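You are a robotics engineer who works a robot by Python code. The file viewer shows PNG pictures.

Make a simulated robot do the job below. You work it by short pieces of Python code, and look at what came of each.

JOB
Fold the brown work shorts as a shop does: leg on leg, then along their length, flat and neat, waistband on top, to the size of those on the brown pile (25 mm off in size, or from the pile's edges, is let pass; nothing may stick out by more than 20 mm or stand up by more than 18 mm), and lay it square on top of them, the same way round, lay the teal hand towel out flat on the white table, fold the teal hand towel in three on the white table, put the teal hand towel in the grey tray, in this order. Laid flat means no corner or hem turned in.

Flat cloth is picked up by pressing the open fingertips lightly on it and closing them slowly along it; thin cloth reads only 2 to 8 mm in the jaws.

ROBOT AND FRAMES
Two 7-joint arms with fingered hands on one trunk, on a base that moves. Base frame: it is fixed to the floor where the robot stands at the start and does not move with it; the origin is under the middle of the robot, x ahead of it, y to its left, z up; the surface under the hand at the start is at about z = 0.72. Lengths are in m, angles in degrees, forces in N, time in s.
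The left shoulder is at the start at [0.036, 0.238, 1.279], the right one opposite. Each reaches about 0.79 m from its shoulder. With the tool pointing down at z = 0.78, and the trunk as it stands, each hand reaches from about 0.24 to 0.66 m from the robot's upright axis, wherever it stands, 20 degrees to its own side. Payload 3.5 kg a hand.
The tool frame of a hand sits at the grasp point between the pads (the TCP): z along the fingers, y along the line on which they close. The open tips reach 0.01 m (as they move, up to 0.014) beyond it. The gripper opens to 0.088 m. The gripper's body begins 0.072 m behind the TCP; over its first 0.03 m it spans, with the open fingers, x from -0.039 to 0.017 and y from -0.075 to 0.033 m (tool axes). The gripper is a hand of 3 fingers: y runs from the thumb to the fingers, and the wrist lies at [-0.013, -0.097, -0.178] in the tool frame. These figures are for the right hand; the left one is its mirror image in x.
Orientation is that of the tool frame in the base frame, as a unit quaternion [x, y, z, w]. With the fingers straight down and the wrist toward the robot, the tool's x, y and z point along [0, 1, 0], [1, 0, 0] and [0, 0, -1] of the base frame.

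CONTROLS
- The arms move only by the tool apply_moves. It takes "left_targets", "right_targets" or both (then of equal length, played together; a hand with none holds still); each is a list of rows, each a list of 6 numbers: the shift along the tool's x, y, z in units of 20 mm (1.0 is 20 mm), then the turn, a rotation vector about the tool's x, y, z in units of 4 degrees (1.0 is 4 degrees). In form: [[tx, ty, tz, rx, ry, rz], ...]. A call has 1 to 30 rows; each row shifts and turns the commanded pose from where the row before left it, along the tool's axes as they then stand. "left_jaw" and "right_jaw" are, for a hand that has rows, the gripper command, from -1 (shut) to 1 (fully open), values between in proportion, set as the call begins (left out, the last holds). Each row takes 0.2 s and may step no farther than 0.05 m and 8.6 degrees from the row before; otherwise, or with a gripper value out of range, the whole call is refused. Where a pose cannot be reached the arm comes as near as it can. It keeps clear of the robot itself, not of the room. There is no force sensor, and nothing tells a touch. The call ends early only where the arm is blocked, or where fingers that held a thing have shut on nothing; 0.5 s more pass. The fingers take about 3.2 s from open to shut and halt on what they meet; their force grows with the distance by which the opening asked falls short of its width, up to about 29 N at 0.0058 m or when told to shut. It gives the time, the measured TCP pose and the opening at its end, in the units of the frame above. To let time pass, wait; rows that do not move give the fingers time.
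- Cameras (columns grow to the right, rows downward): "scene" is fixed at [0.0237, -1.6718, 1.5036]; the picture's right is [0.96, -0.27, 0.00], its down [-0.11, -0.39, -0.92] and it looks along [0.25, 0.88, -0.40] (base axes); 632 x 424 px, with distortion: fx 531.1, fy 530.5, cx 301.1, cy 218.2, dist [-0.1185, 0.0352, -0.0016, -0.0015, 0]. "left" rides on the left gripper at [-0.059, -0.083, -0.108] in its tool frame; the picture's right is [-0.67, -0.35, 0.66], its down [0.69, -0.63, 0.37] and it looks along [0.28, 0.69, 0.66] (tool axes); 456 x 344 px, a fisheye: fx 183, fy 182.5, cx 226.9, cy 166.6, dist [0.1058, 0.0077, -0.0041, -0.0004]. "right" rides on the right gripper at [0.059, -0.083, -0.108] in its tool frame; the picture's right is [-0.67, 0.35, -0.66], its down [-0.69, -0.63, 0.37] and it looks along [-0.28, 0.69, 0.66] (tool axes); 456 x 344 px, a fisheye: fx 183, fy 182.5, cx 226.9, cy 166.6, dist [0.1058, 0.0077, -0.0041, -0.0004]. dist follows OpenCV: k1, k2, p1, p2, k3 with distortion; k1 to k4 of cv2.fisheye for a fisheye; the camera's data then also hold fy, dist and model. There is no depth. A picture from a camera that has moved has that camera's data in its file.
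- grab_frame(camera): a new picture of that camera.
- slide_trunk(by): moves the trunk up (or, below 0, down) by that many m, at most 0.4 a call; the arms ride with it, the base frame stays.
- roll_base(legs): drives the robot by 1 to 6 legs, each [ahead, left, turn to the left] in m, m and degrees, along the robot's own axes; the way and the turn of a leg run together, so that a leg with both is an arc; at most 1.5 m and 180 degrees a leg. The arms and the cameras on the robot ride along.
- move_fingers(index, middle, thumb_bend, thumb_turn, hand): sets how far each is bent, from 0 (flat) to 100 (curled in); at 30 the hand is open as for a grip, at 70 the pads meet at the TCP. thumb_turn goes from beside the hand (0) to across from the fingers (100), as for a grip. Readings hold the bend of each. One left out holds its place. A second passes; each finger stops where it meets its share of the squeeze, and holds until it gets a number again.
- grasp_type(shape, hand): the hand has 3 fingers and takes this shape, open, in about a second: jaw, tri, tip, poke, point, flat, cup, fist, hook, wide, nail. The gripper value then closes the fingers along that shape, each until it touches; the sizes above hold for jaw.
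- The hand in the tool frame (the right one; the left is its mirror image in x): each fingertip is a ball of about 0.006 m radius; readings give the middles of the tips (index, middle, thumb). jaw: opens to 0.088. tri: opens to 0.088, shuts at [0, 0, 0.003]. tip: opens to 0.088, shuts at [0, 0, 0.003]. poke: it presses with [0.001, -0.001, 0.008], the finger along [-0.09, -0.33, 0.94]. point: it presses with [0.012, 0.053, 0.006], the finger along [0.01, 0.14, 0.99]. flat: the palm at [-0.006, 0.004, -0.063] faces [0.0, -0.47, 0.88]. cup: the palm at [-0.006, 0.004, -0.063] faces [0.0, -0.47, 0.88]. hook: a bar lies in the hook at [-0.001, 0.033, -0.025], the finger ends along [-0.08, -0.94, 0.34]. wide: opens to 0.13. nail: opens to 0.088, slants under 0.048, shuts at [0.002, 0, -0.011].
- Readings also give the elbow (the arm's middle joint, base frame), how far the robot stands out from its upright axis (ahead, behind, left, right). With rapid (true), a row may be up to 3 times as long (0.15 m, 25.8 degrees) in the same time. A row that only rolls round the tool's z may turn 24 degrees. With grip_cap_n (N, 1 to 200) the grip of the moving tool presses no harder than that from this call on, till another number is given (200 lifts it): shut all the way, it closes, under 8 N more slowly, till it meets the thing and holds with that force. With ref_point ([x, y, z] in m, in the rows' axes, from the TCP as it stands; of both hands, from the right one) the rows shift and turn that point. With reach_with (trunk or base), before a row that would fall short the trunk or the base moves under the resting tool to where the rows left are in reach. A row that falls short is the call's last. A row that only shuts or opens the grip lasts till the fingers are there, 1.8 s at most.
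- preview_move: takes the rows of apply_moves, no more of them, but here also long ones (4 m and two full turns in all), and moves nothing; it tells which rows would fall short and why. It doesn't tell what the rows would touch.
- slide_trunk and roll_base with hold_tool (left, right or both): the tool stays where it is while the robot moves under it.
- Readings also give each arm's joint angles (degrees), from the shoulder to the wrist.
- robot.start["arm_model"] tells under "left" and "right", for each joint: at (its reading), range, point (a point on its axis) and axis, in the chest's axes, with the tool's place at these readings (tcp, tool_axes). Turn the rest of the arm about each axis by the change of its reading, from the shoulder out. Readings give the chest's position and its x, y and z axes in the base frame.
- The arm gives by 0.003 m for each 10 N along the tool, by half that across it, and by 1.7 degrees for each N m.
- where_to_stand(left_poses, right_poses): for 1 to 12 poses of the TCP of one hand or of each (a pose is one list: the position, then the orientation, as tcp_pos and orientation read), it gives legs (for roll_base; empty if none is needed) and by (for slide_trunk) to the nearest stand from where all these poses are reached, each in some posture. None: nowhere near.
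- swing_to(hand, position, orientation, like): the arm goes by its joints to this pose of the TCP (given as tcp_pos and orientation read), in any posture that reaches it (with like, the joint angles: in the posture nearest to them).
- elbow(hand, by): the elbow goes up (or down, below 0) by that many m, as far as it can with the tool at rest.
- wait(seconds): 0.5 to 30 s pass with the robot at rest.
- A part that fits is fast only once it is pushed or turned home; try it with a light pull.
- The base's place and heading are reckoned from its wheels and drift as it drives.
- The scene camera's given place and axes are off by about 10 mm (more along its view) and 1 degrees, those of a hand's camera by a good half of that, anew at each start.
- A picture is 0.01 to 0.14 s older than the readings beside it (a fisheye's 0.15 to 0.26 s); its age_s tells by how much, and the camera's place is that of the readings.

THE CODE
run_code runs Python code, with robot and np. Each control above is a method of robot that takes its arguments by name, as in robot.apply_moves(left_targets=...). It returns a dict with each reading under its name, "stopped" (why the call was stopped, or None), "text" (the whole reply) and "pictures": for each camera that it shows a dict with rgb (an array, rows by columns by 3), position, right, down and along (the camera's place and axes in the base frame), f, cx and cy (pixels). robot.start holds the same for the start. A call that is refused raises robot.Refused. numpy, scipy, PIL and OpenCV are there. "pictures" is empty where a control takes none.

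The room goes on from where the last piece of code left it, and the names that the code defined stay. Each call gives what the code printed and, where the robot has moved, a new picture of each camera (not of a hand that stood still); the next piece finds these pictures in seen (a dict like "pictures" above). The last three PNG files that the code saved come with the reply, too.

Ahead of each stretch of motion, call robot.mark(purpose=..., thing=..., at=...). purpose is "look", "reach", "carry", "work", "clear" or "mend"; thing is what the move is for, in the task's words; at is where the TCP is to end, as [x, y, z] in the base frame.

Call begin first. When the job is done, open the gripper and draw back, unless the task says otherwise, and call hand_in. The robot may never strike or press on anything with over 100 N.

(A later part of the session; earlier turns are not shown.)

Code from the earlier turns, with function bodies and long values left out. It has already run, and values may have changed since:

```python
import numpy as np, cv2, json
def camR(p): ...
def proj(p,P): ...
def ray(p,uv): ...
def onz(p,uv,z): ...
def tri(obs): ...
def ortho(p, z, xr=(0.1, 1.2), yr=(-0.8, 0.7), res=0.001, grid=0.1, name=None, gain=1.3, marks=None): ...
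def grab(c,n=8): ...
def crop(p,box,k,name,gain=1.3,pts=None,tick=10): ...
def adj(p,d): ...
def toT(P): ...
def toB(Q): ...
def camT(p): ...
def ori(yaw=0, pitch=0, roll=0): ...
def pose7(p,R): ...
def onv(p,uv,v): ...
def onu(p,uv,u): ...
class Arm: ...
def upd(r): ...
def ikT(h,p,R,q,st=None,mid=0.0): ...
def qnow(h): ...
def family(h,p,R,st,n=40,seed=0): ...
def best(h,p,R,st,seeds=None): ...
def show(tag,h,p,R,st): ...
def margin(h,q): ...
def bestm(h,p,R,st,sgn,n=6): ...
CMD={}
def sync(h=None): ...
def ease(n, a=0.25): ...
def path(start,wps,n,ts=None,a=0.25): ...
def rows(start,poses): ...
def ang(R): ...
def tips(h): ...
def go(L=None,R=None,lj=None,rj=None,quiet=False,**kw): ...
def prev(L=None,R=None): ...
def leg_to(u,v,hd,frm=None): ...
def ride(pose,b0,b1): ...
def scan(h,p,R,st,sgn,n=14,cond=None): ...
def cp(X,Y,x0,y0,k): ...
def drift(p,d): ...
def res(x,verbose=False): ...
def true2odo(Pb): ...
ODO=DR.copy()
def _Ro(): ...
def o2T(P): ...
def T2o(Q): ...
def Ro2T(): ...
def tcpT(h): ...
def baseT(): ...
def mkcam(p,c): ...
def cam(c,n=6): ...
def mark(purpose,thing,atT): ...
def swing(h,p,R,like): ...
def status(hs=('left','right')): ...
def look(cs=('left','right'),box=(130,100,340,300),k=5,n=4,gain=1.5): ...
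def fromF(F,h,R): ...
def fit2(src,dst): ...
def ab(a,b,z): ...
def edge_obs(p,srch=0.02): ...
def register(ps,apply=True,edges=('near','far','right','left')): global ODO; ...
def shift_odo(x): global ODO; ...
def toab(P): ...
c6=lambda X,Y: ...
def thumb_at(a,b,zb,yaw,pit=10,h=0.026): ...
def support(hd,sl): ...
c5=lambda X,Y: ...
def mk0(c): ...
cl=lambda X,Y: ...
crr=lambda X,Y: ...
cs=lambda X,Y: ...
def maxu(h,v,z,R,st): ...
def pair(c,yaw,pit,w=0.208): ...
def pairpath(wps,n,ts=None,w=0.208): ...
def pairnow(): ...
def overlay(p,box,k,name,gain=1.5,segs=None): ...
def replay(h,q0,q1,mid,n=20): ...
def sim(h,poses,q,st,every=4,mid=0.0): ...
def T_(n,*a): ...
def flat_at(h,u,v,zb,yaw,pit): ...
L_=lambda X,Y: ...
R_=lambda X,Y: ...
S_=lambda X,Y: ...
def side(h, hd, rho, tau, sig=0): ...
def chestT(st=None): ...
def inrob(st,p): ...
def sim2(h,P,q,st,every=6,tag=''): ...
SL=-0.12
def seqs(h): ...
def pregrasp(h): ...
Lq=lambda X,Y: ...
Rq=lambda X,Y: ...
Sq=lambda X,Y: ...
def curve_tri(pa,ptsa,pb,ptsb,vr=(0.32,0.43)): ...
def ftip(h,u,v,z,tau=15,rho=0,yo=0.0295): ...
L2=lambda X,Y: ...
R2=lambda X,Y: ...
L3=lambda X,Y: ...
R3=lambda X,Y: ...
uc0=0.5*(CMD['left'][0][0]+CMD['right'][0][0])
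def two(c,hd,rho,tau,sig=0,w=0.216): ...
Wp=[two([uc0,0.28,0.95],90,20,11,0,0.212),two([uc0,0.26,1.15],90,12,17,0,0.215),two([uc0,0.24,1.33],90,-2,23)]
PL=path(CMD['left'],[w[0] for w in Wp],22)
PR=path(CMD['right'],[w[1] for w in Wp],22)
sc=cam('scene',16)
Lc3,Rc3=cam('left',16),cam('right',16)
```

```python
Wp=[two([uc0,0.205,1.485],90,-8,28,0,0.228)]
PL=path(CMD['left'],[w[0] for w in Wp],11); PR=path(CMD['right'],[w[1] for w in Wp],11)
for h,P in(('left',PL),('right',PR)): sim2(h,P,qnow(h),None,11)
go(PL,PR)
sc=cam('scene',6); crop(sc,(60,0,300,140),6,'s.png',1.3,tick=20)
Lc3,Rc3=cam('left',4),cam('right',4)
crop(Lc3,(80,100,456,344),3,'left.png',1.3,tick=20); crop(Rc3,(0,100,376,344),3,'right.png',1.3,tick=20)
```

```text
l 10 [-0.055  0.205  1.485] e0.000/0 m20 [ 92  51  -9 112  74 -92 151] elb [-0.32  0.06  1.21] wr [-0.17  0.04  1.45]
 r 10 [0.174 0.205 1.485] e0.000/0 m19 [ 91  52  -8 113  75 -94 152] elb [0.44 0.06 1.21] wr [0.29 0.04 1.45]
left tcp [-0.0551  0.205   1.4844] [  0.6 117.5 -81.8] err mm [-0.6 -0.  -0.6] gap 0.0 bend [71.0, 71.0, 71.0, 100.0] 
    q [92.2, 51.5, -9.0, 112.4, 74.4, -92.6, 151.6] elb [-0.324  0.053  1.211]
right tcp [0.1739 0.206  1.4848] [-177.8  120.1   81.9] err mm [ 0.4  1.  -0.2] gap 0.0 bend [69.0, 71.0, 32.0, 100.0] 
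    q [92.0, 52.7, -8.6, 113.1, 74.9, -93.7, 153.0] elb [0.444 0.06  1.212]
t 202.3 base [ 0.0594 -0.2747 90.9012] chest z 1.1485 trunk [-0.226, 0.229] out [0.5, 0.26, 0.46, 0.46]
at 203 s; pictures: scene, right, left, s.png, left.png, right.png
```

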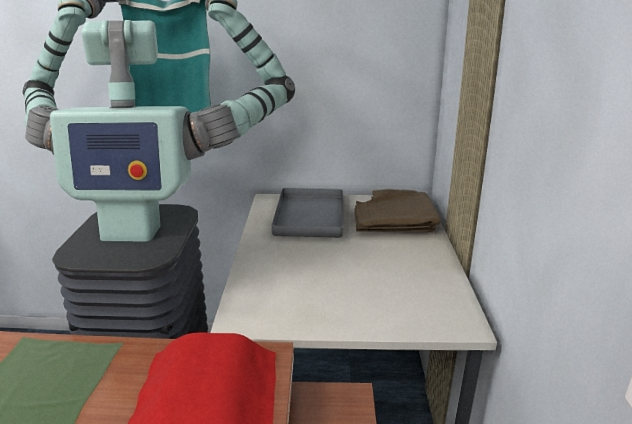

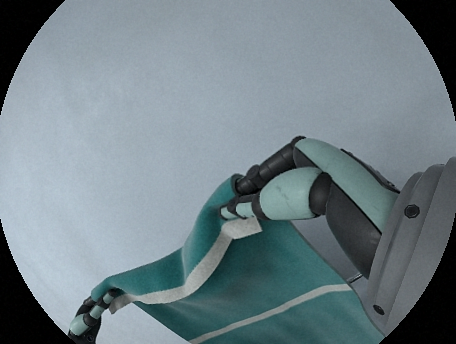

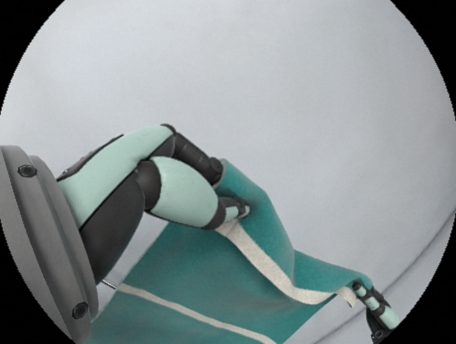

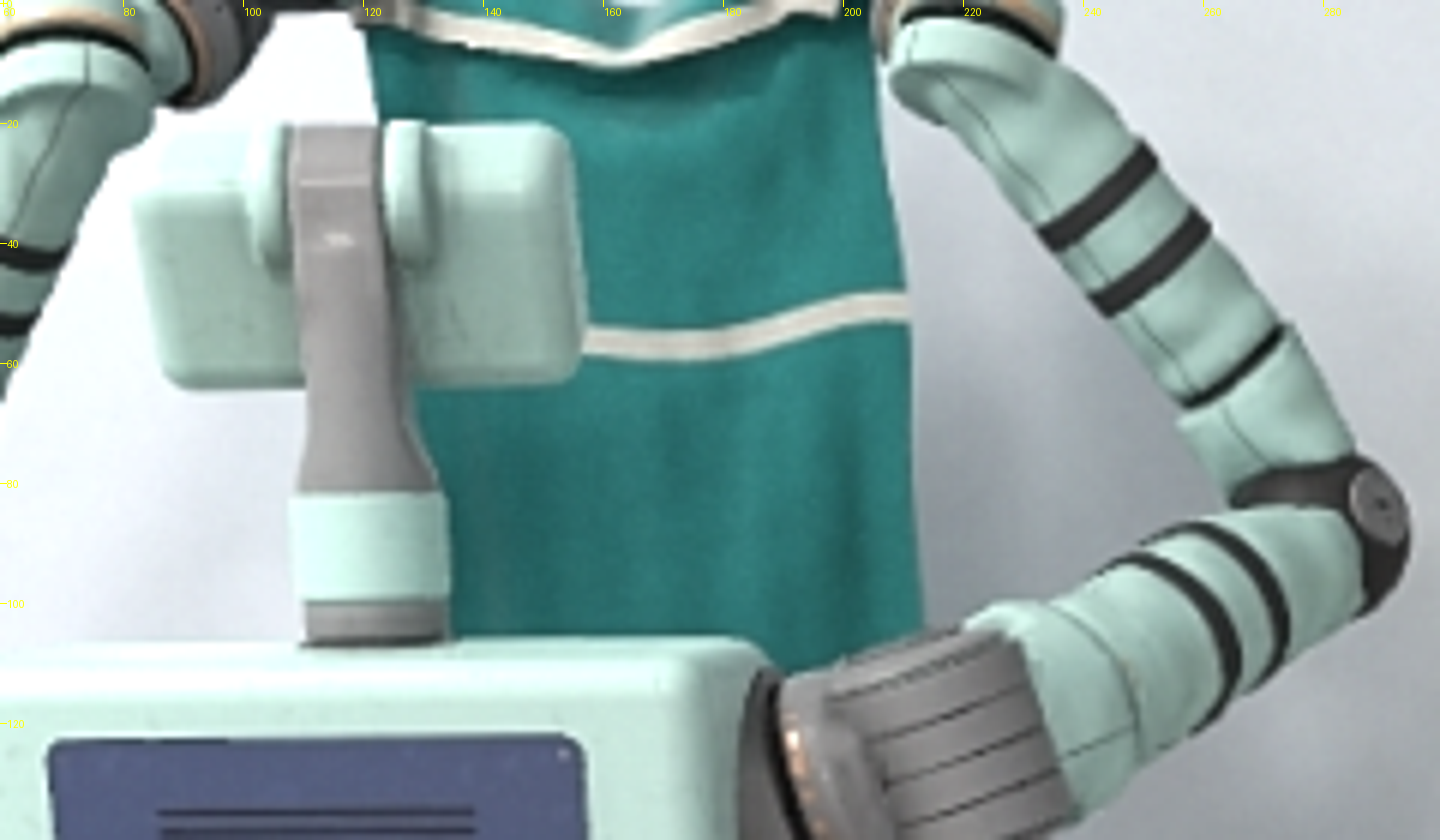

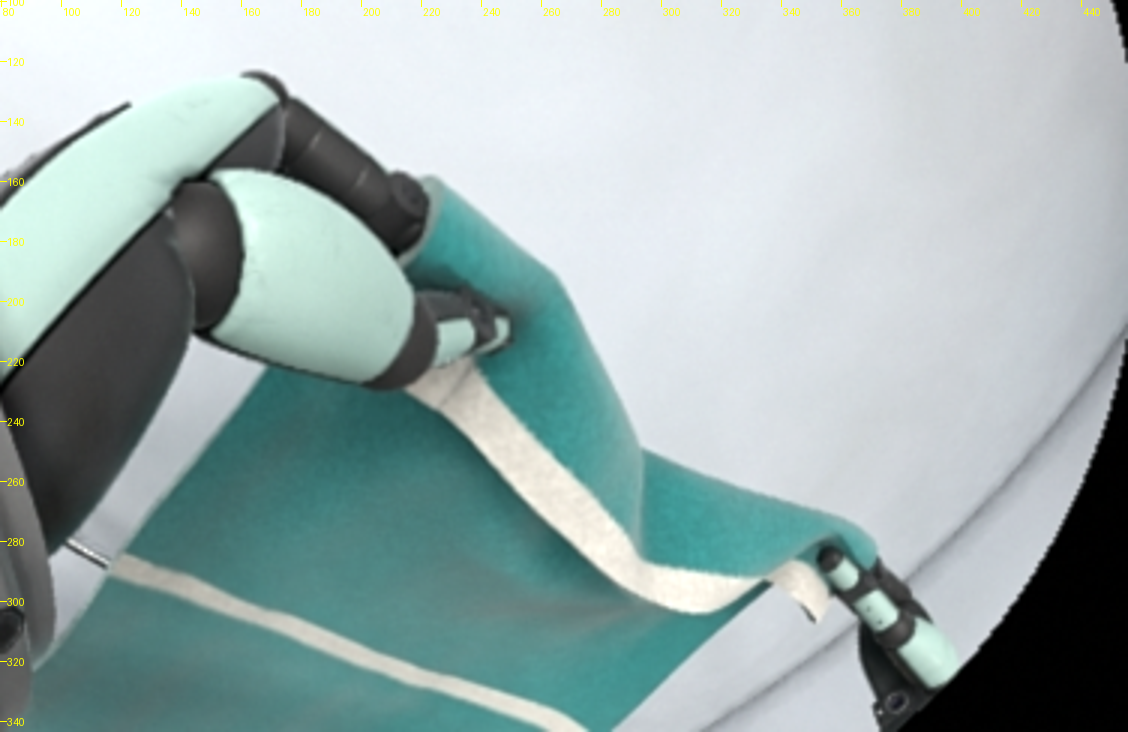

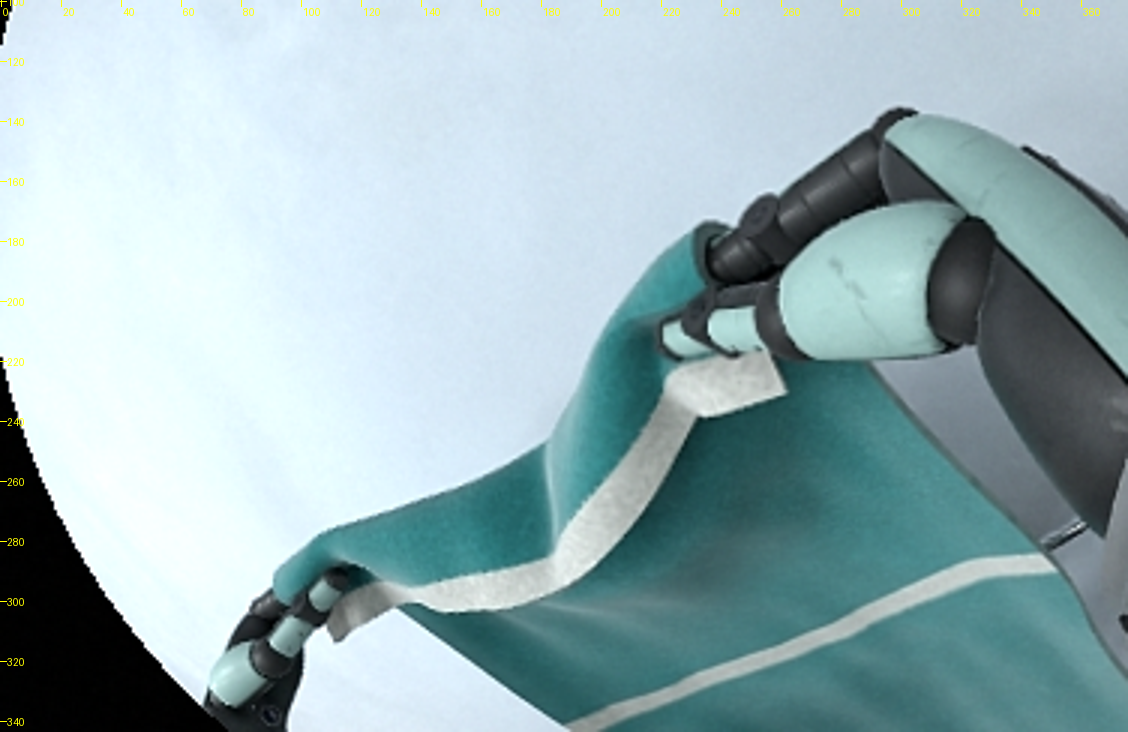

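```python
S5=(0.0,-0.21,0,SL)
lg=leg_to(0.0,-0.21,1.5); print(lg)
r=upd(robot.roll_base(legs=[lg])); sync(); status()
Lc,Rc=cam('left',6),cam('right',6); sc=cam('scene',6)
x=register([Lc,Rc],apply=False)
overlay(Lc,(0,0,456,344),3,'left.png'); overlay(Rc,(0,0,456,344),3,'right.png')
```

```text
[0.006246714918006687, 0.09723565398309471, -89.40122610890292]
left tcp [ 0.4756 -0.0728  1.4845] [-86.7 117.6 -81.7] err mm [0. 0. 0.] gap 0.0 bend [71.0, 71.0, 71.0, 100.0] 
    q [92.2, 51.5, -9.0, 112.6, 74.4, -92.7, 151.9] elb [0.313 0.19  1.211]
right tcp [ 0.4881 -0.3016  1.485 ] [ 95.3 120.5  81.9] err mm [0. 0. 0.] gap 0.0 bend [68.0, 71.0, 32.0, 100.0] 
    q [91.9, 52.7, -8.6, 113.1, 74.9, -93.7, 153.0] elb [ 0.356 -0.578  1.212]
t 209.1 base [ 0.0041 -0.2111  3.5012] chest z 1.1486 trunk [-0.226, 0.229] out [0.5, 0.26, 0.46, 0.46]
far 6 off mm 8.0 res 0.03 0.8
corr [ 4.6 -0. ] -1.04
at 209 s; pictures: scene, right, left, left.png, right.png
```

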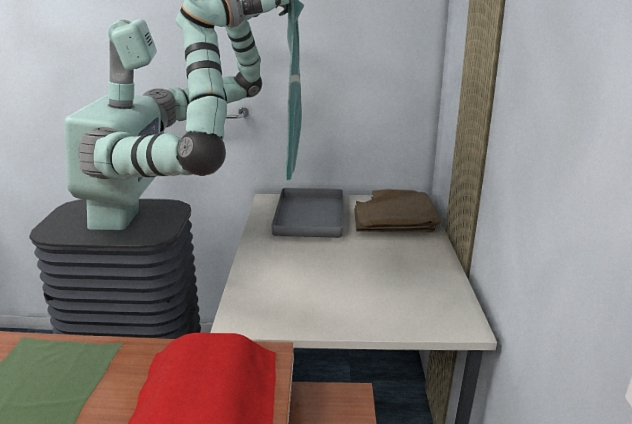

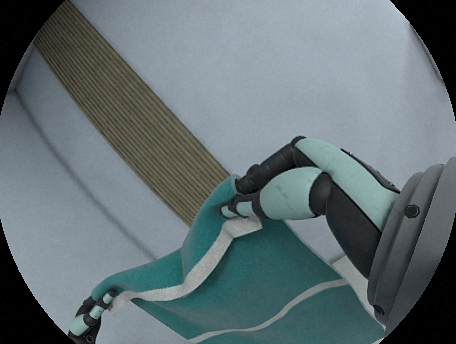

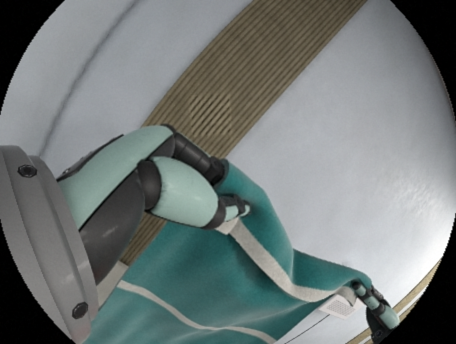

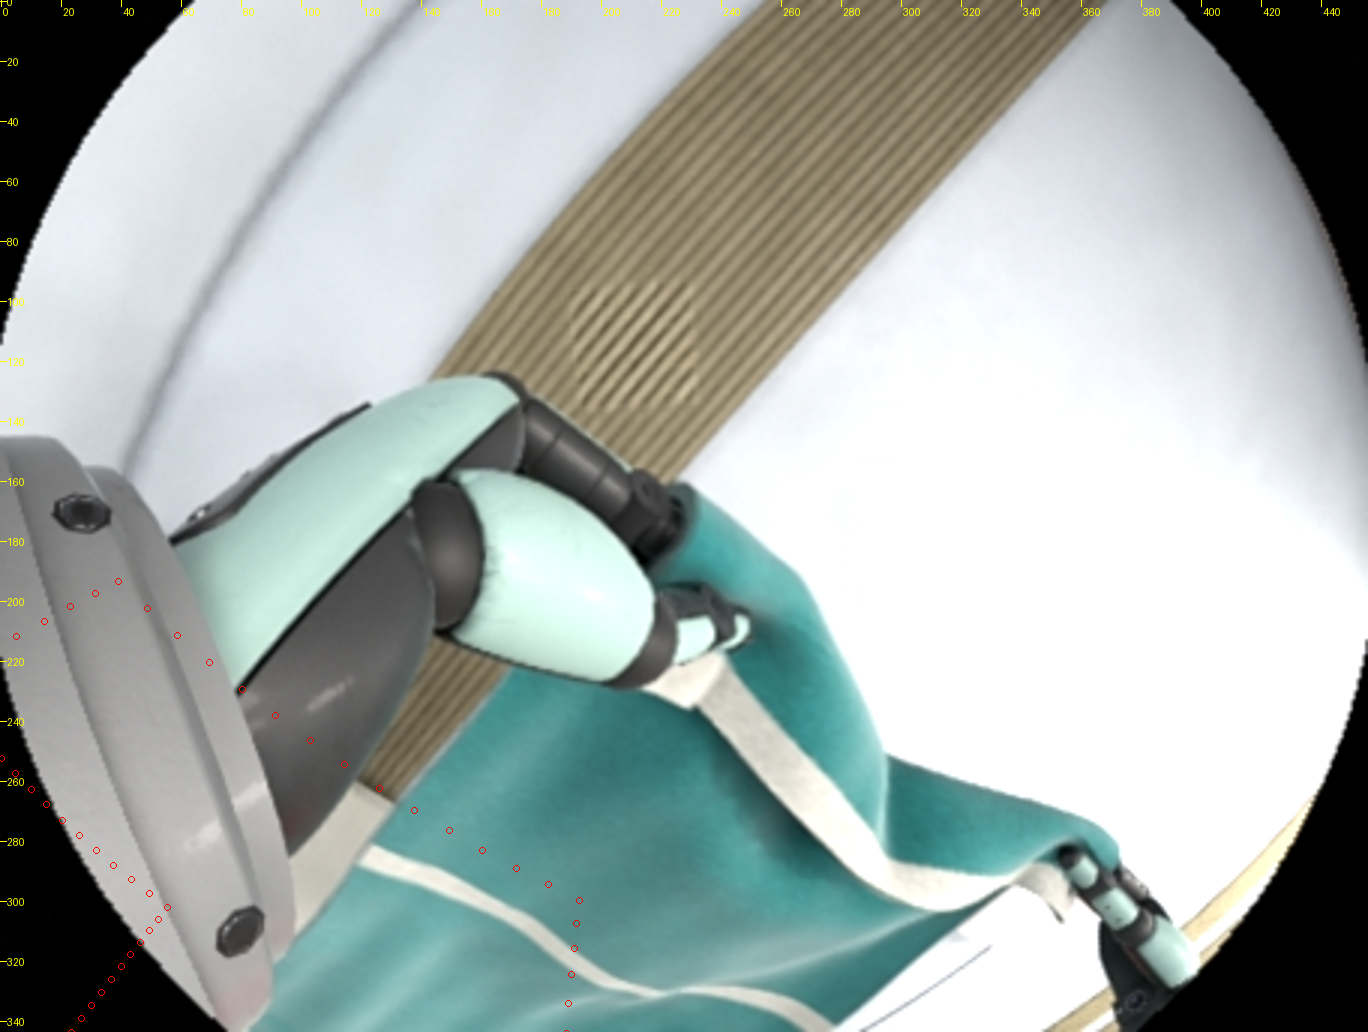

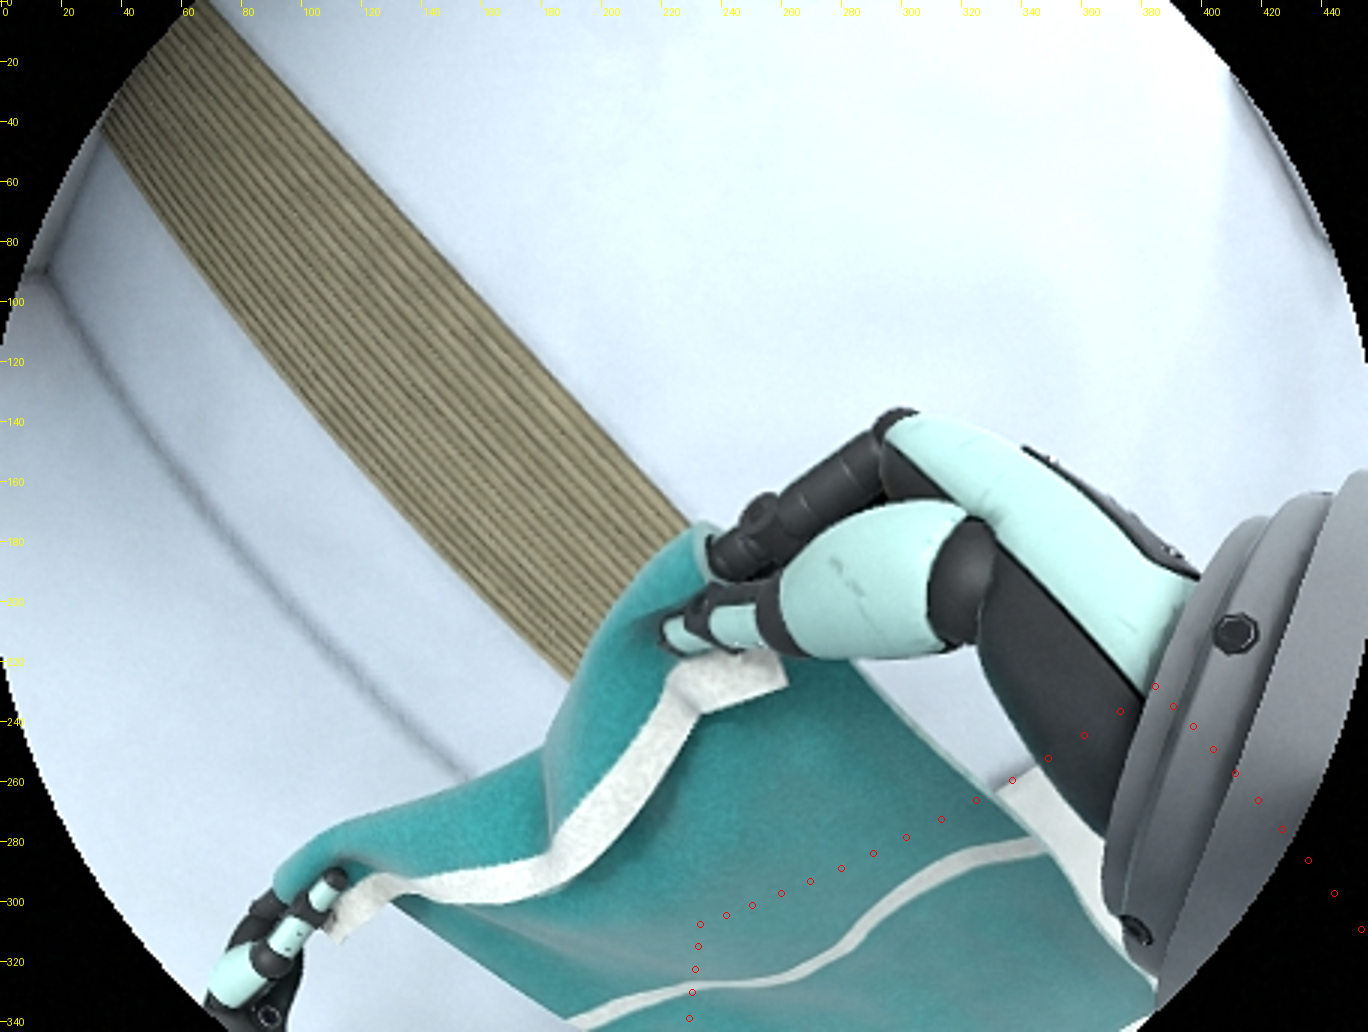

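```python
c3=lambda X,Y:cp(X,Y,0,0,3)
for X,Y in((850,270),(700,450),(1000,100)): print('L right edge',onu(Lc,c3(X,Y),1.008))
for X,Y in((440,370),(600,150)): print('L left edge',onu(Lc,c3(X,Y),1.008))
for X,Y in((690,520),(450,265),(300,103)): print('R right edge',onu(Rc,c3(X,Y),1.008))
for X,Y in((570,680),(350,440),(150,205)): print('R left edge',onu(Rc,c3(X,Y),1.008))
sc=cam('scene',10); crop(sc,(250,0,330,200),7,'s.png',1.3,pts=proj(sc,np.r_[tips('left'),tips('right')]))
print(onv(sc,(288.5,179),-0.33),onv(sc,(296,165),-0.05))
```

```text
L right edge [[ 1.008  -0.133   1.7601]]
L right edge [[ 1.008  -0.1429  1.4731]]
L right edge [[ 1.008  -0.1281  2.0858]]
L left edge [[1.008  0.1631 1.3443]]
L left edge [[1.008  0.1806 1.6653]]
R right edge [[ 1.008  -0.1463  1.4023]]
R right edge [[ 1.008  -0.1413  1.8488]]
R right edge [[ 1.008  -0.139   2.1997]]
R left edge [[1.008  0.17   1.3256]]
R left edge [[1.008  0.1542 1.8094]]
R left edge [[1.008  0.1771 2.3826]]
[[ 0.4942 -0.33    1.061 ]] [[ 0.499  -0.05    1.0045]]
at 210 s; pictures: s.png
```

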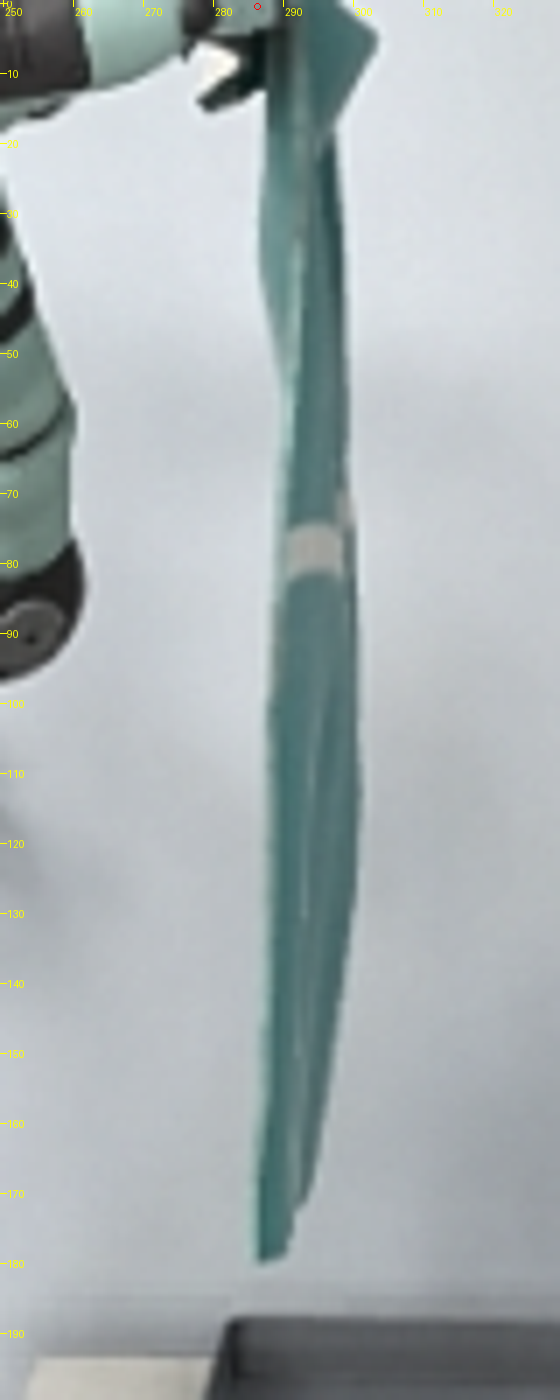

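```python
import inspect
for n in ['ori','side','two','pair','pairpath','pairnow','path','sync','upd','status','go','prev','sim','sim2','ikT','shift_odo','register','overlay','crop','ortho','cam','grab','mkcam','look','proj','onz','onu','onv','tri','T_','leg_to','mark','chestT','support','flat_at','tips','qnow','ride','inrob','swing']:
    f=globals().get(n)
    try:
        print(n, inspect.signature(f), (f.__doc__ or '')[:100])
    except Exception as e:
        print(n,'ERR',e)
print(ODO)
status()
```

```text
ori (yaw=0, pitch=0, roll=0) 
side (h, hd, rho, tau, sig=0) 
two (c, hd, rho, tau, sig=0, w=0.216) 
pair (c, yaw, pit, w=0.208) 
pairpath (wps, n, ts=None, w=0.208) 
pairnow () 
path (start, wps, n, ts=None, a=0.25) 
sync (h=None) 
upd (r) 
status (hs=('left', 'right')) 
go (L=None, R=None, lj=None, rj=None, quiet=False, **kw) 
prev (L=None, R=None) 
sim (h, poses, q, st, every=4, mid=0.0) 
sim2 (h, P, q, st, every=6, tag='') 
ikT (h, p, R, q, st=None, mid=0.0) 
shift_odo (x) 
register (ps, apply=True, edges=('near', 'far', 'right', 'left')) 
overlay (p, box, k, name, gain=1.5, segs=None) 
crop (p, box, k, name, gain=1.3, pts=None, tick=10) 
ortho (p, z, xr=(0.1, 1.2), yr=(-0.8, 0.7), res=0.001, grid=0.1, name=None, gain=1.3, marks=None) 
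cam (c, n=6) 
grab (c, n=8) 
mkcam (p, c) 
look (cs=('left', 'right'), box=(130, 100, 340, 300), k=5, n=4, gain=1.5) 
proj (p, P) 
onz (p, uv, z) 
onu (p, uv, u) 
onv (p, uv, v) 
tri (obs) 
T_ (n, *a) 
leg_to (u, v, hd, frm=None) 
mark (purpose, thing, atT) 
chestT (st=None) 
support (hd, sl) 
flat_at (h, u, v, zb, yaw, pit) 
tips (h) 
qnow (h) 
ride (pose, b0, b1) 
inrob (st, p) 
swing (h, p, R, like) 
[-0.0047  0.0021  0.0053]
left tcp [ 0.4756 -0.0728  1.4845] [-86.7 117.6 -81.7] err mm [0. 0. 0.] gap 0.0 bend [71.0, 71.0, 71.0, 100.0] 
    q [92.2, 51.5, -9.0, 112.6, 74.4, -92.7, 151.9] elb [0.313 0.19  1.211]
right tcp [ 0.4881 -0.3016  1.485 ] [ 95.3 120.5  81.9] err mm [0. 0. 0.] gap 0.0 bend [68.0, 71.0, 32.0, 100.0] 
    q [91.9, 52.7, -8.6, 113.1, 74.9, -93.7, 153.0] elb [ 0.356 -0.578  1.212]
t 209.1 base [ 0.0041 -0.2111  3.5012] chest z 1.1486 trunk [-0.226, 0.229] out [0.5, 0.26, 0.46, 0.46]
at 210 s; pictures: none, as the robot has not moved
```

```python
ps=grab('scene'); pl=grab('left'); pr=grab('right')
print(type(ps), ps.keys() if isinstance(ps,dict) else dir(ps))
from PIL import Image
overlay(ps,(0,0,632,424),2,'sc.png')
overlay(pl,(0,0,456,344),2,'l.png')
overlay(pr,(0,0,456,344),2,'r.png')
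```

```text
<class 'dict'> dict_keys(['position', 'right', 'down', 'along', 'f', 'cx', 'cy', 'fy', 'dist', 'model', 'age_s', 'rgb', 't'])
at 210 s; pictures: sc.png, l.png, r.png
```

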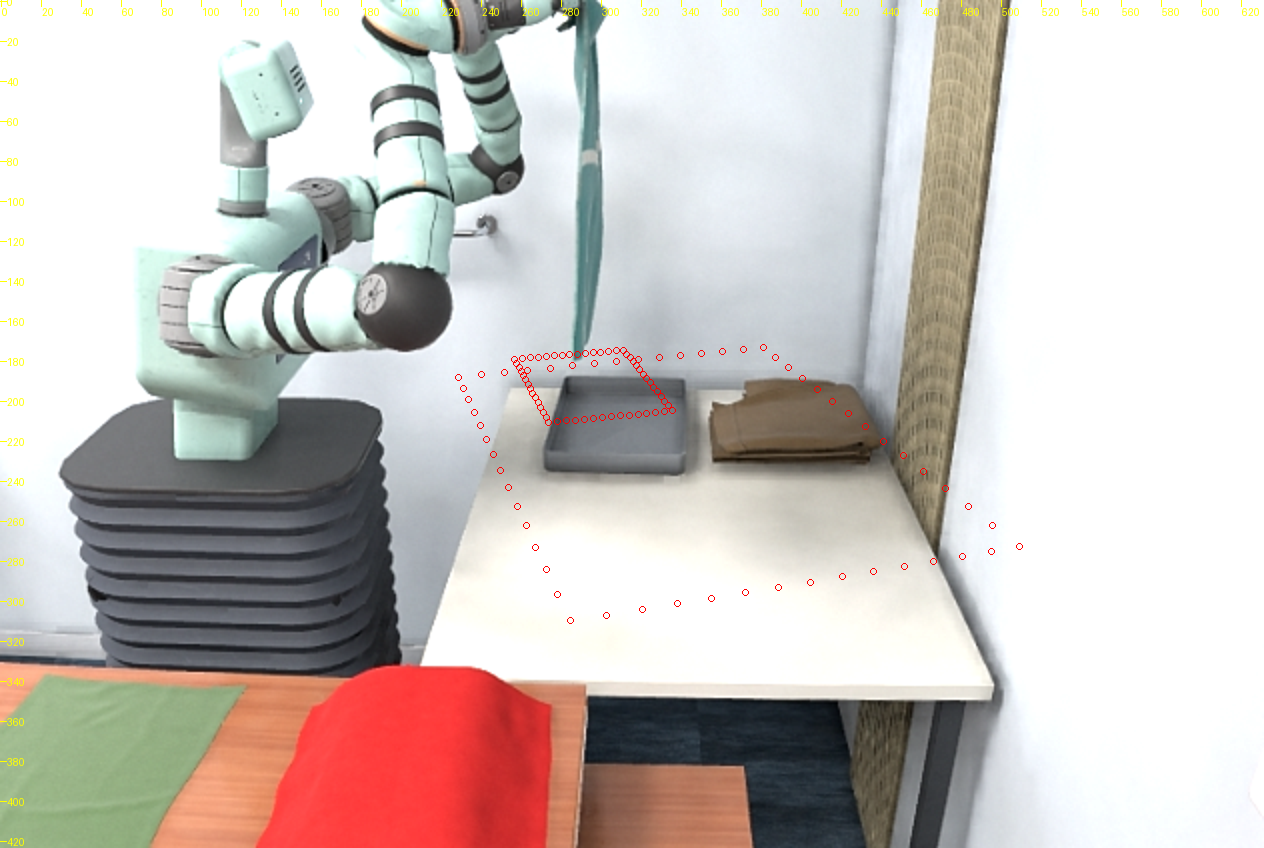

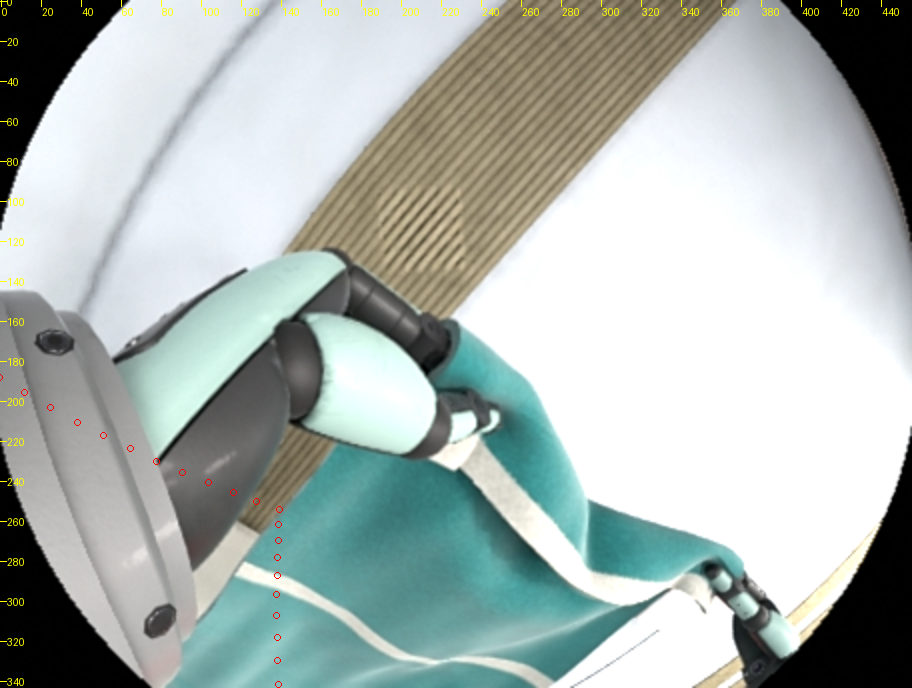

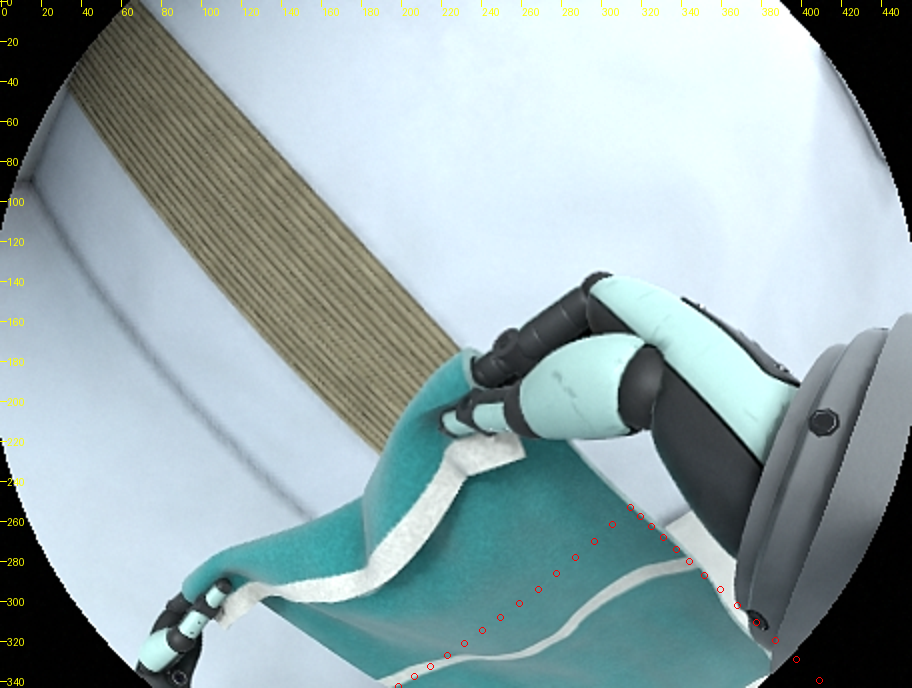

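```python
shift_odo([0.003,0,np.radians(-1.65)]); sync(); status()
ps=cam('scene'); pl=cam('left'); pr=cam('right')
overlay(ps,(0,0,632,424),2,'sc.png')
overlay(pl,(0,0,456,344),2,'l.png')
overlay(pr,(0,0,456,344),2,'r.png')
for h in ('left','right'):
    print(h, tcpT(h) if callable(tcpT) else None)
print(np.round(side('left',0,-8,28).as_matrix() if hasattr(side('left',0,-8,28),'as_matrix') else side('left',0,-8,28),3))
print(CMD)
```

```text
left tcp [ 0.4823 -0.0865  1.4845] [-88.3 117.6 -81.7] err mm [0. 0. 0.] gap 0.0 bend [71.0, 71.0, 71.0, 100.0] 
    q [92.2, 51.5, -9.0, 112.6, 74.4, -92.7, 151.9] elb [0.327 0.181 1.211]
right tcp [ 0.4883 -0.3155  1.485 ] [ 93.7 120.5  81.9] err mm [0. 0. 0.] gap 0.0 bend [68.0, 71.0, 32.0, 100.0] 
    q [91.9, 52.7, -8.6, 113.1, 74.9, -93.7, 153.0] elb [ 0.348 -0.588  1.212]
t 209.1 base [ 0.0071 -0.2111  1.8512] chest z 1.1486 trunk [-0.226, 0.229] out [0.5, 0.26, 0.46, 0.46]
left (array([ 0.4823, -0.0865,  1.4845]), array([[ 0.144 ,  0.8625,  0.4851],
       [ 0.0043,  0.4897, -0.8719],
       [-0.9896,  0.1276,  0.0668]]))
right (array([ 0.4883, -0.3155,  1.485 ]), array([[-0.1408,  0.8836,  0.4465],
       [-0.0091, -0.4522,  0.8919],
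       [ 0.99  ,  0.1215,  0.0717]]))
[[ 0.139  0.874  0.465]
 [ 0.     0.469 -0.883]
 [-0.99   0.123  0.065]]
{'left': (array([ 0.4823, -0.0865,  1.4845]), array([[ 0.144 ,  0.8625,  0.4851],
       [ 0.0043,  0.4897, -0.8719],
       [-0.9896,  0.1276,  0.0668]])), 'right': (array([ 0.4883, -0.3155,  1.485 ]), array([[-0.1408,  0.8836,  0.4465],
       [-0.0091, -0.4522,  0.8919],
       [ 0.99  ,  0.1215,  0.0717]]))}
at 210 s; pictures: sc.png, l.png, r.png
```

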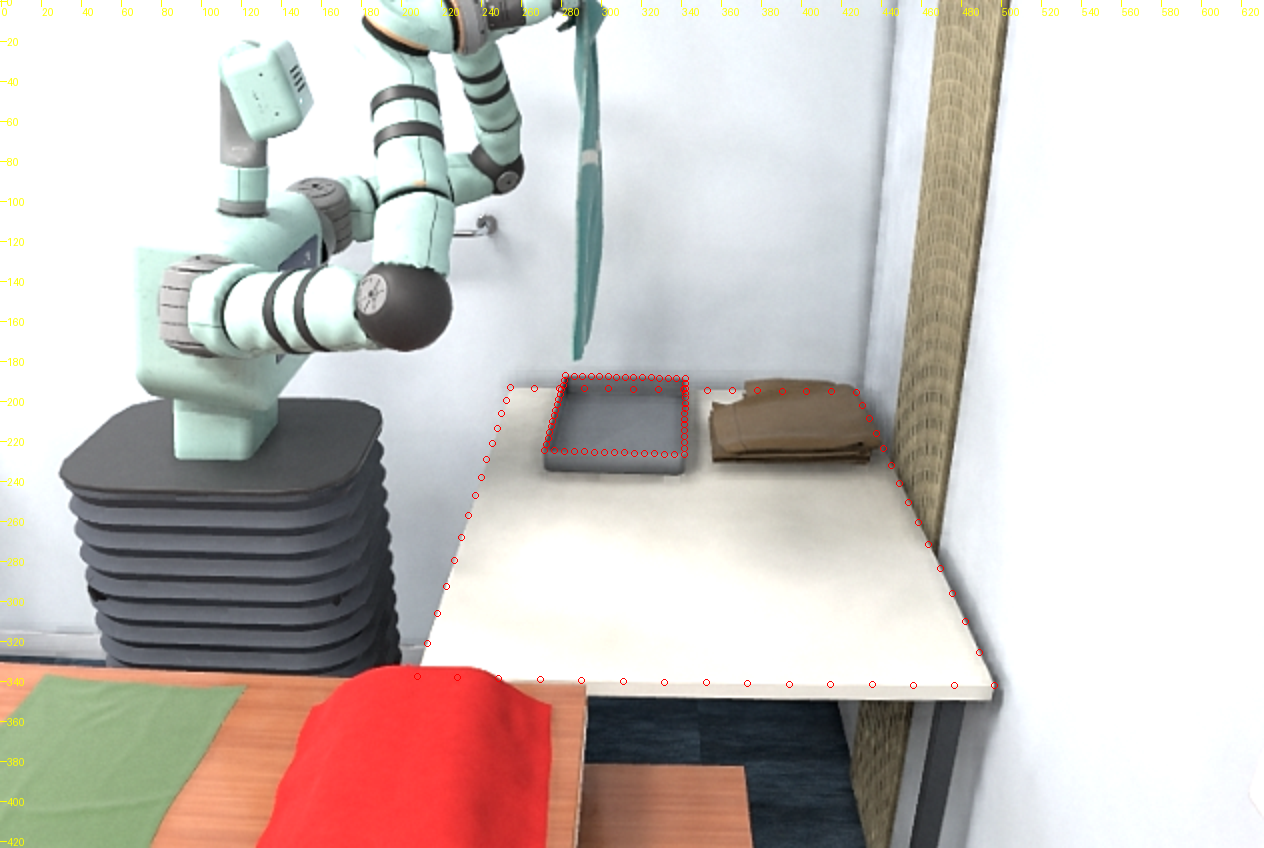

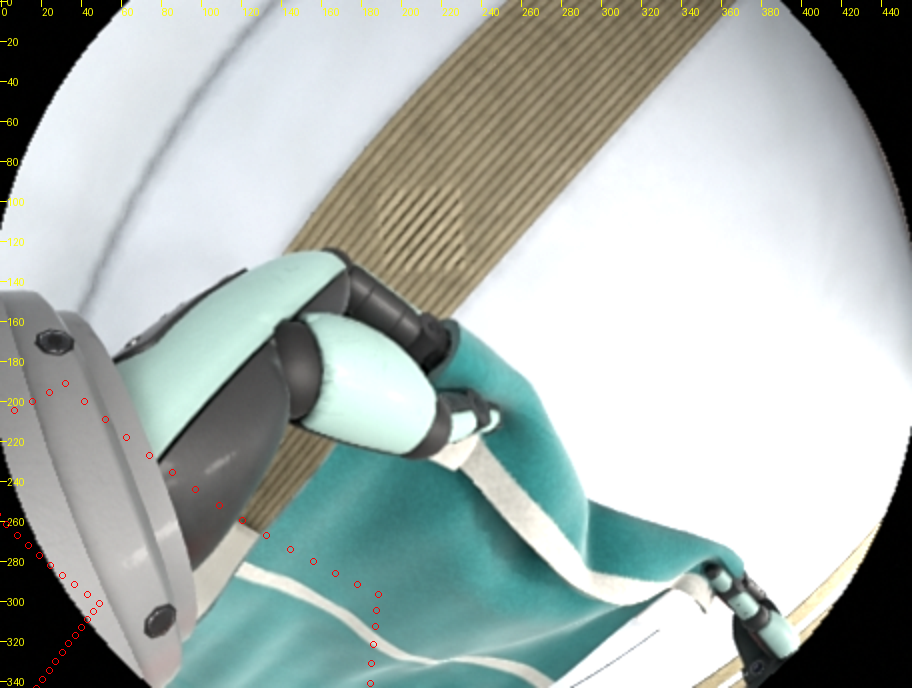

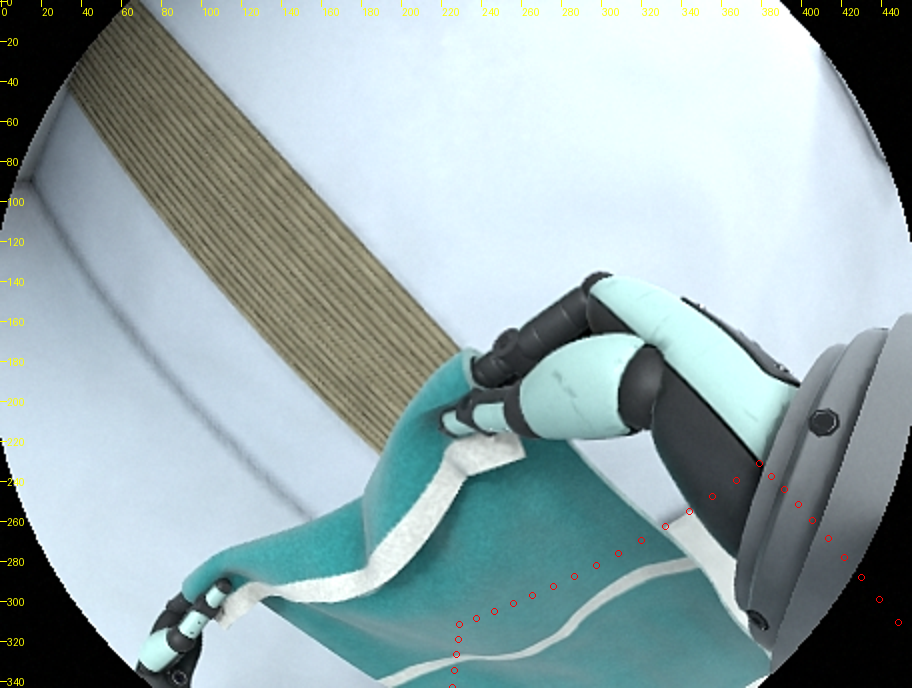

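```python
def sidepath(wps,n,ts=None,a=0.25):
    # wps rows: u,v,z,hd,rho,tau,sig,w ; first is the start
    from scipy.interpolate import PchipInterpolator
    W=np.array(wps,float)
    if ts is None:
        d=np.linalg.norm(np.diff(W[:,:3],axis=0),axis=1)+0.002*np.abs(np.diff(W[:,4]))+1e-4
        ts=np.r_[0,np.cumsum(d)]/d.sum()
    f=PchipInterpolator(ts,W)
    s=np.arange(1,n+1)/n
    # trapezoid
    vm=1/(1-a)
    s=np.where(s<a,vm*s*s/(2*a),np.where(s>1-a,1-vm*(1-s)**2/(2*a),vm*(s-a/2)))
    X=f(s)
    PL=[];PR=[]
    for x in X:
        l,r=two(x[:3],x[3],x[4],x[5],x[6],x[7]); PL.append(l);PR.append(r)
    return PL,PR,X
c0=(CMD['left'][0]+CMD['right'][0])/2; print(c0)
l,r=two(c0,1.5,-8,28,0,0.229); print(l[0],r[0])
from scipy.spatial.transform import Rotation as Rot
for h,p in (('left',l),('right',r)):
    print(np.degrees(Rot.from_matrix(CMD[h][1].T@p[1]).as_rotvec()).round(2))
wp=[[*c0,1.5,-8,28,0,0.229],
    [0.66,-0.205,1.40,0.5,5,36,5,0.238],
    [0.80,-0.205,1.27,0,20,45,10,0.238],
    [0.825,-0.205,1.20,0,25,45,10,0.238],
    [0.80,-0.205,1.165,0,28,45,10,0.238],
    [0.59,-0.205,0.97,0,55,45,5,0.238],
    [0.37,-0.205,0.745,0,78,45,0,0.238]]
PL,PR,X=sidepath(wp,60)
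for h,P in (('left',PL),('right',PR)):
    sim2(h,P,qnow(h),None,4,h)
print(robot.start['arm_model']['left'].keys() if isinstance(robot.start['arm_model']['left'],dict) else '')
print([j['range'] for j in robot.start['arm_model']['left']['joints']] if 'joints' in robot.start['arm_model']['left'] else robot.start['arm_model']['left'])
```

```text
[ 0.4853 -0.201   1.4848]
[ 0.4823 -0.0865  1.4848] [ 0.4883 -0.3154  1.4848]
[-0.16  0.11 -0.26]
[ 0.37 -0.32 -0.05]
left l 3 [ 0.496 -0.086  1.48 ] e0.000/0 m20 [ 92  50 -10 111  73 -92 151] elb [0.33 0.18 1.21] wr [0.33 0.02 1.45]
left l 7 [ 0.535 -0.086  1.466] e0.000/0 m23 [ 90  48 -11 106  68 -88 149] elb [0.34 0.17 1.19] wr [0.36 0.02 1.44]
left l 11 [ 0.596 -0.086  1.437] e0.000/0 m25 [ 89  44 -14  97  63 -83 146] elb [0.35 0.15 1.18] wr [0.42 0.01 1.42]
left l 15 [ 0.674 -0.086  1.39 ] e0.000/0 m28 [ 89  38 -18  84  56 -77 144] elb [0.36 0.12 1.17] wr [ 0.49 -0.    1.39]
left l 19 [ 0.754 -0.086  1.327] e0.000/0 m29 [ 92  31 -22  64  50 -70 142] elb [0.37 0.09 1.17] wr [ 0.56 -0.02  1.35]
left l 23 [ 0.811 -0.086  1.249] e0.000/0 m36 [ 95  25 -25  42  48 -59 135] elb [0.37 0.05 1.18] wr [ 0.62 -0.03  1.3 ]
left l 27 [ 0.796 -0.086  1.161] e0.000/0 m30 [ 84  26 -25  53  49 -66 142] elb [0.37 0.07 1.12] wr [ 0.61 -0.03  1.23]
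left l 31 [ 0.73  -0.086  1.093] e0.000/0 m17 [ 71  29 -24  77  54 -85 154] elb [0.35 0.11 1.06] wr [ 0.56 -0.03  1.19]
left l 35 [ 0.658 -0.086  1.031] e0.000/0 m7 [  61   31  -24   93   64 -101  165] elb [0.32 0.13 1.02] wr [ 0.51 -0.03  1.16]
left l 39 [ 0.586 -0.086  0.966] e0.000/0 m1 [  48   26  -19  105   69 -118  170] elb [0.28 0.12 0.96] wr [ 0.46 -0.03  1.12]
left l 43 [ 0.517 -0.086  0.898] e0.000/0 m1 [  34   17  -14  114   68 -131  170] elb [0.22 0.09 0.9 ] wr [ 0.41 -0.03  1.06]
left l 47 [ 0.453 -0.086  0.832] e0.000/0 m2 [  22   16  -18  119   67 -130  169] elb [0.16 0.1  0.87] wr [ 0.37 -0.03  1.01]
left l 51 [ 0.407 -0.086  0.784] e0.000/0 m5 [  14   17  -21  120   63 -125  166] elb [0.11 0.11 0.86] wr [ 0.34 -0.03  0.97]
left l 55 [ 0.379 -0.086  0.755] e0.000/0 m8 [  10   18  -24  120   60 -121  164] elb [0.09 0.11 0.85] wr [ 0.32 -0.03  0.94]
left l 59 [ 0.37  -0.086  0.745] e0.000/0 m9 [   8   18  -24  120   59 -120  163] elb [0.08 0.11 0.85] wr [ 0.32 -0.03  0.93]
right r 3 [ 0.501 -0.316  1.48 ] e0.000/0 m21 [ 91  52  -9 111  74 -92 151] elb [ 0.35 -0.59  1.2 ] wr [ 0.34 -0.43  1.45]
right r 7 [ 0.539 -0.319  1.466] e0.000/0 m23 [ 89  50 -10 107  70 -89 149] elb [ 0.36 -0.58  1.19] wr [ 0.37 -0.43  1.44]
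right r 11 [ 0.599 -0.322  1.437] e0.000/0 m25 [ 87  46 -12  99  64 -85 147] elb [ 0.36 -0.56  1.18] wr [ 0.42 -0.42  1.42]
right r 15 [ 0.676 -0.324  1.39 ] e0.000/0 m26 [ 86  41 -16  87  57 -80 145] elb [ 0.37 -0.54  1.16] wr [ 0.49 -0.41  1.39]
right r 19 [ 0.755 -0.324  1.327] e0.000/0 m26 [ 89  35 -20  69  50 -74 145] elb [ 0.38 -0.51  1.16] wr [ 0.56 -0.39  1.35]
right r 23 [ 0.811 -0.324  1.249] e0.000/0 m31 [ 91  29 -23  50  47 -65 140] elb [ 0.39 -0.47  1.16] wr [ 0.62 -0.38  1.3 ]
right r 27 [ 0.796 -0.324  1.161] e0.000/0 m26 [ 80  29 -24  60  48 -70 146] elb [ 0.38 -0.49  1.11] wr [ 0.61 -0.38  1.23]
right r 31 [ 0.73  -0.324  1.093] e0.000/0 m14 [ 68  32 -22  81  55 -88 158] elb [ 0.36 -0.53  1.05] wr [ 0.56 -0.38  1.19]
right r 35 [ 0.658 -0.324  1.031] e0.000/0 m3 [  58   34  -22   97   65 -104  168] elb [ 0.33 -0.55  1.01] wr [ 0.51 -0.38  1.16]
right r 39 [ 0.586 -0.324  0.966] e0.000/0 m1 [  44   21  -12  109   67 -125  170] elb [ 0.28 -0.51  0.93] wr [ 0.46 -0.38  1.12]
right r 43 [ 0.517 -0.324  0.898] e0.000/0 m1 [  31   12   -9  117   67 -136  170] elb [ 0.22 -0.49  0.88] wr [ 0.41 -0.38  1.06]
right r 47 [ 0.453 -0.324  0.832] e0.000/0 m3 [  19   12  -14  122   65 -134  169] elb [ 0.16 -0.5   0.86] wr [ 0.37 -0.38  1.01]
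right r 51 [ 0.407 -0.324  0.784] e0.000/0 m6 [  11   14  -18  123   60 -128  166] elb [ 0.11 -0.51  0.85] wr [ 0.34 -0.38  0.97]
right r 55 [ 0.379 -0.324  0.755] e0.000/0 m9 [   6   15  -20  122   57 -123  163] elb [ 0.09 -0.52  0.85] wr [ 0.32 -0.38  0.94]
right r 59 [ 0.37  -0.324  0.745] e0.000/0 m9 [   4   15  -21  122   56 -121  162] elb [ 0.08 -0.52  0.85] wr [ 0.32 -0.38  0.93]
dict_keys(['at', 'range', 'point', 'axis', 'slides', 'tcp', 'tool_axes'])
{'at': [54.56, 17.85, -10.51, 101.23, 76.1, -145.99, 86.67], 'range': [[-66.0, 170.0], [-23.0, 147.0], [-147.0, 147.0], [2.0, 144.0], [-164.0, 164.0], [-164.0, 164.0], [-172.0, 172.0]], 'point': [[0.0368, 0.1742, 0.001], [0.053, 0.2391, 0.0089], [0.1267, 0.2555, -0.0406], [0.3152, 0.282, -0.1357], [0.3782, 0.2448, -0.0736], [0.456, 0.1598, 0.0829], [0.4907, 0.1598, 0.0403]], 'axis': [[0.0007, -0.9556, -0.2947], [0.578, -0.2401, 0.7799], [-0.816, -0.1819, 0.5487], [-0.0955, -0.8938, -0.4382], [-0.4003, 0.4375, -0.8052], [-0.9862, -0.0499, -0.158], [-0.6315, 0.0005, 0.7754]], 'slides': [False, False, False, False, False, False, False], 'tcp': [0.5595, 0.147, -0.0911], 'tool_axes': [[0.0004, 1.0, -0.0003], [0.9993, -0.0004, 0.0377], [0.0376, -0.0003, -0.9993]]}
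at 210 s; pictures: none, as the robot has not moved
```

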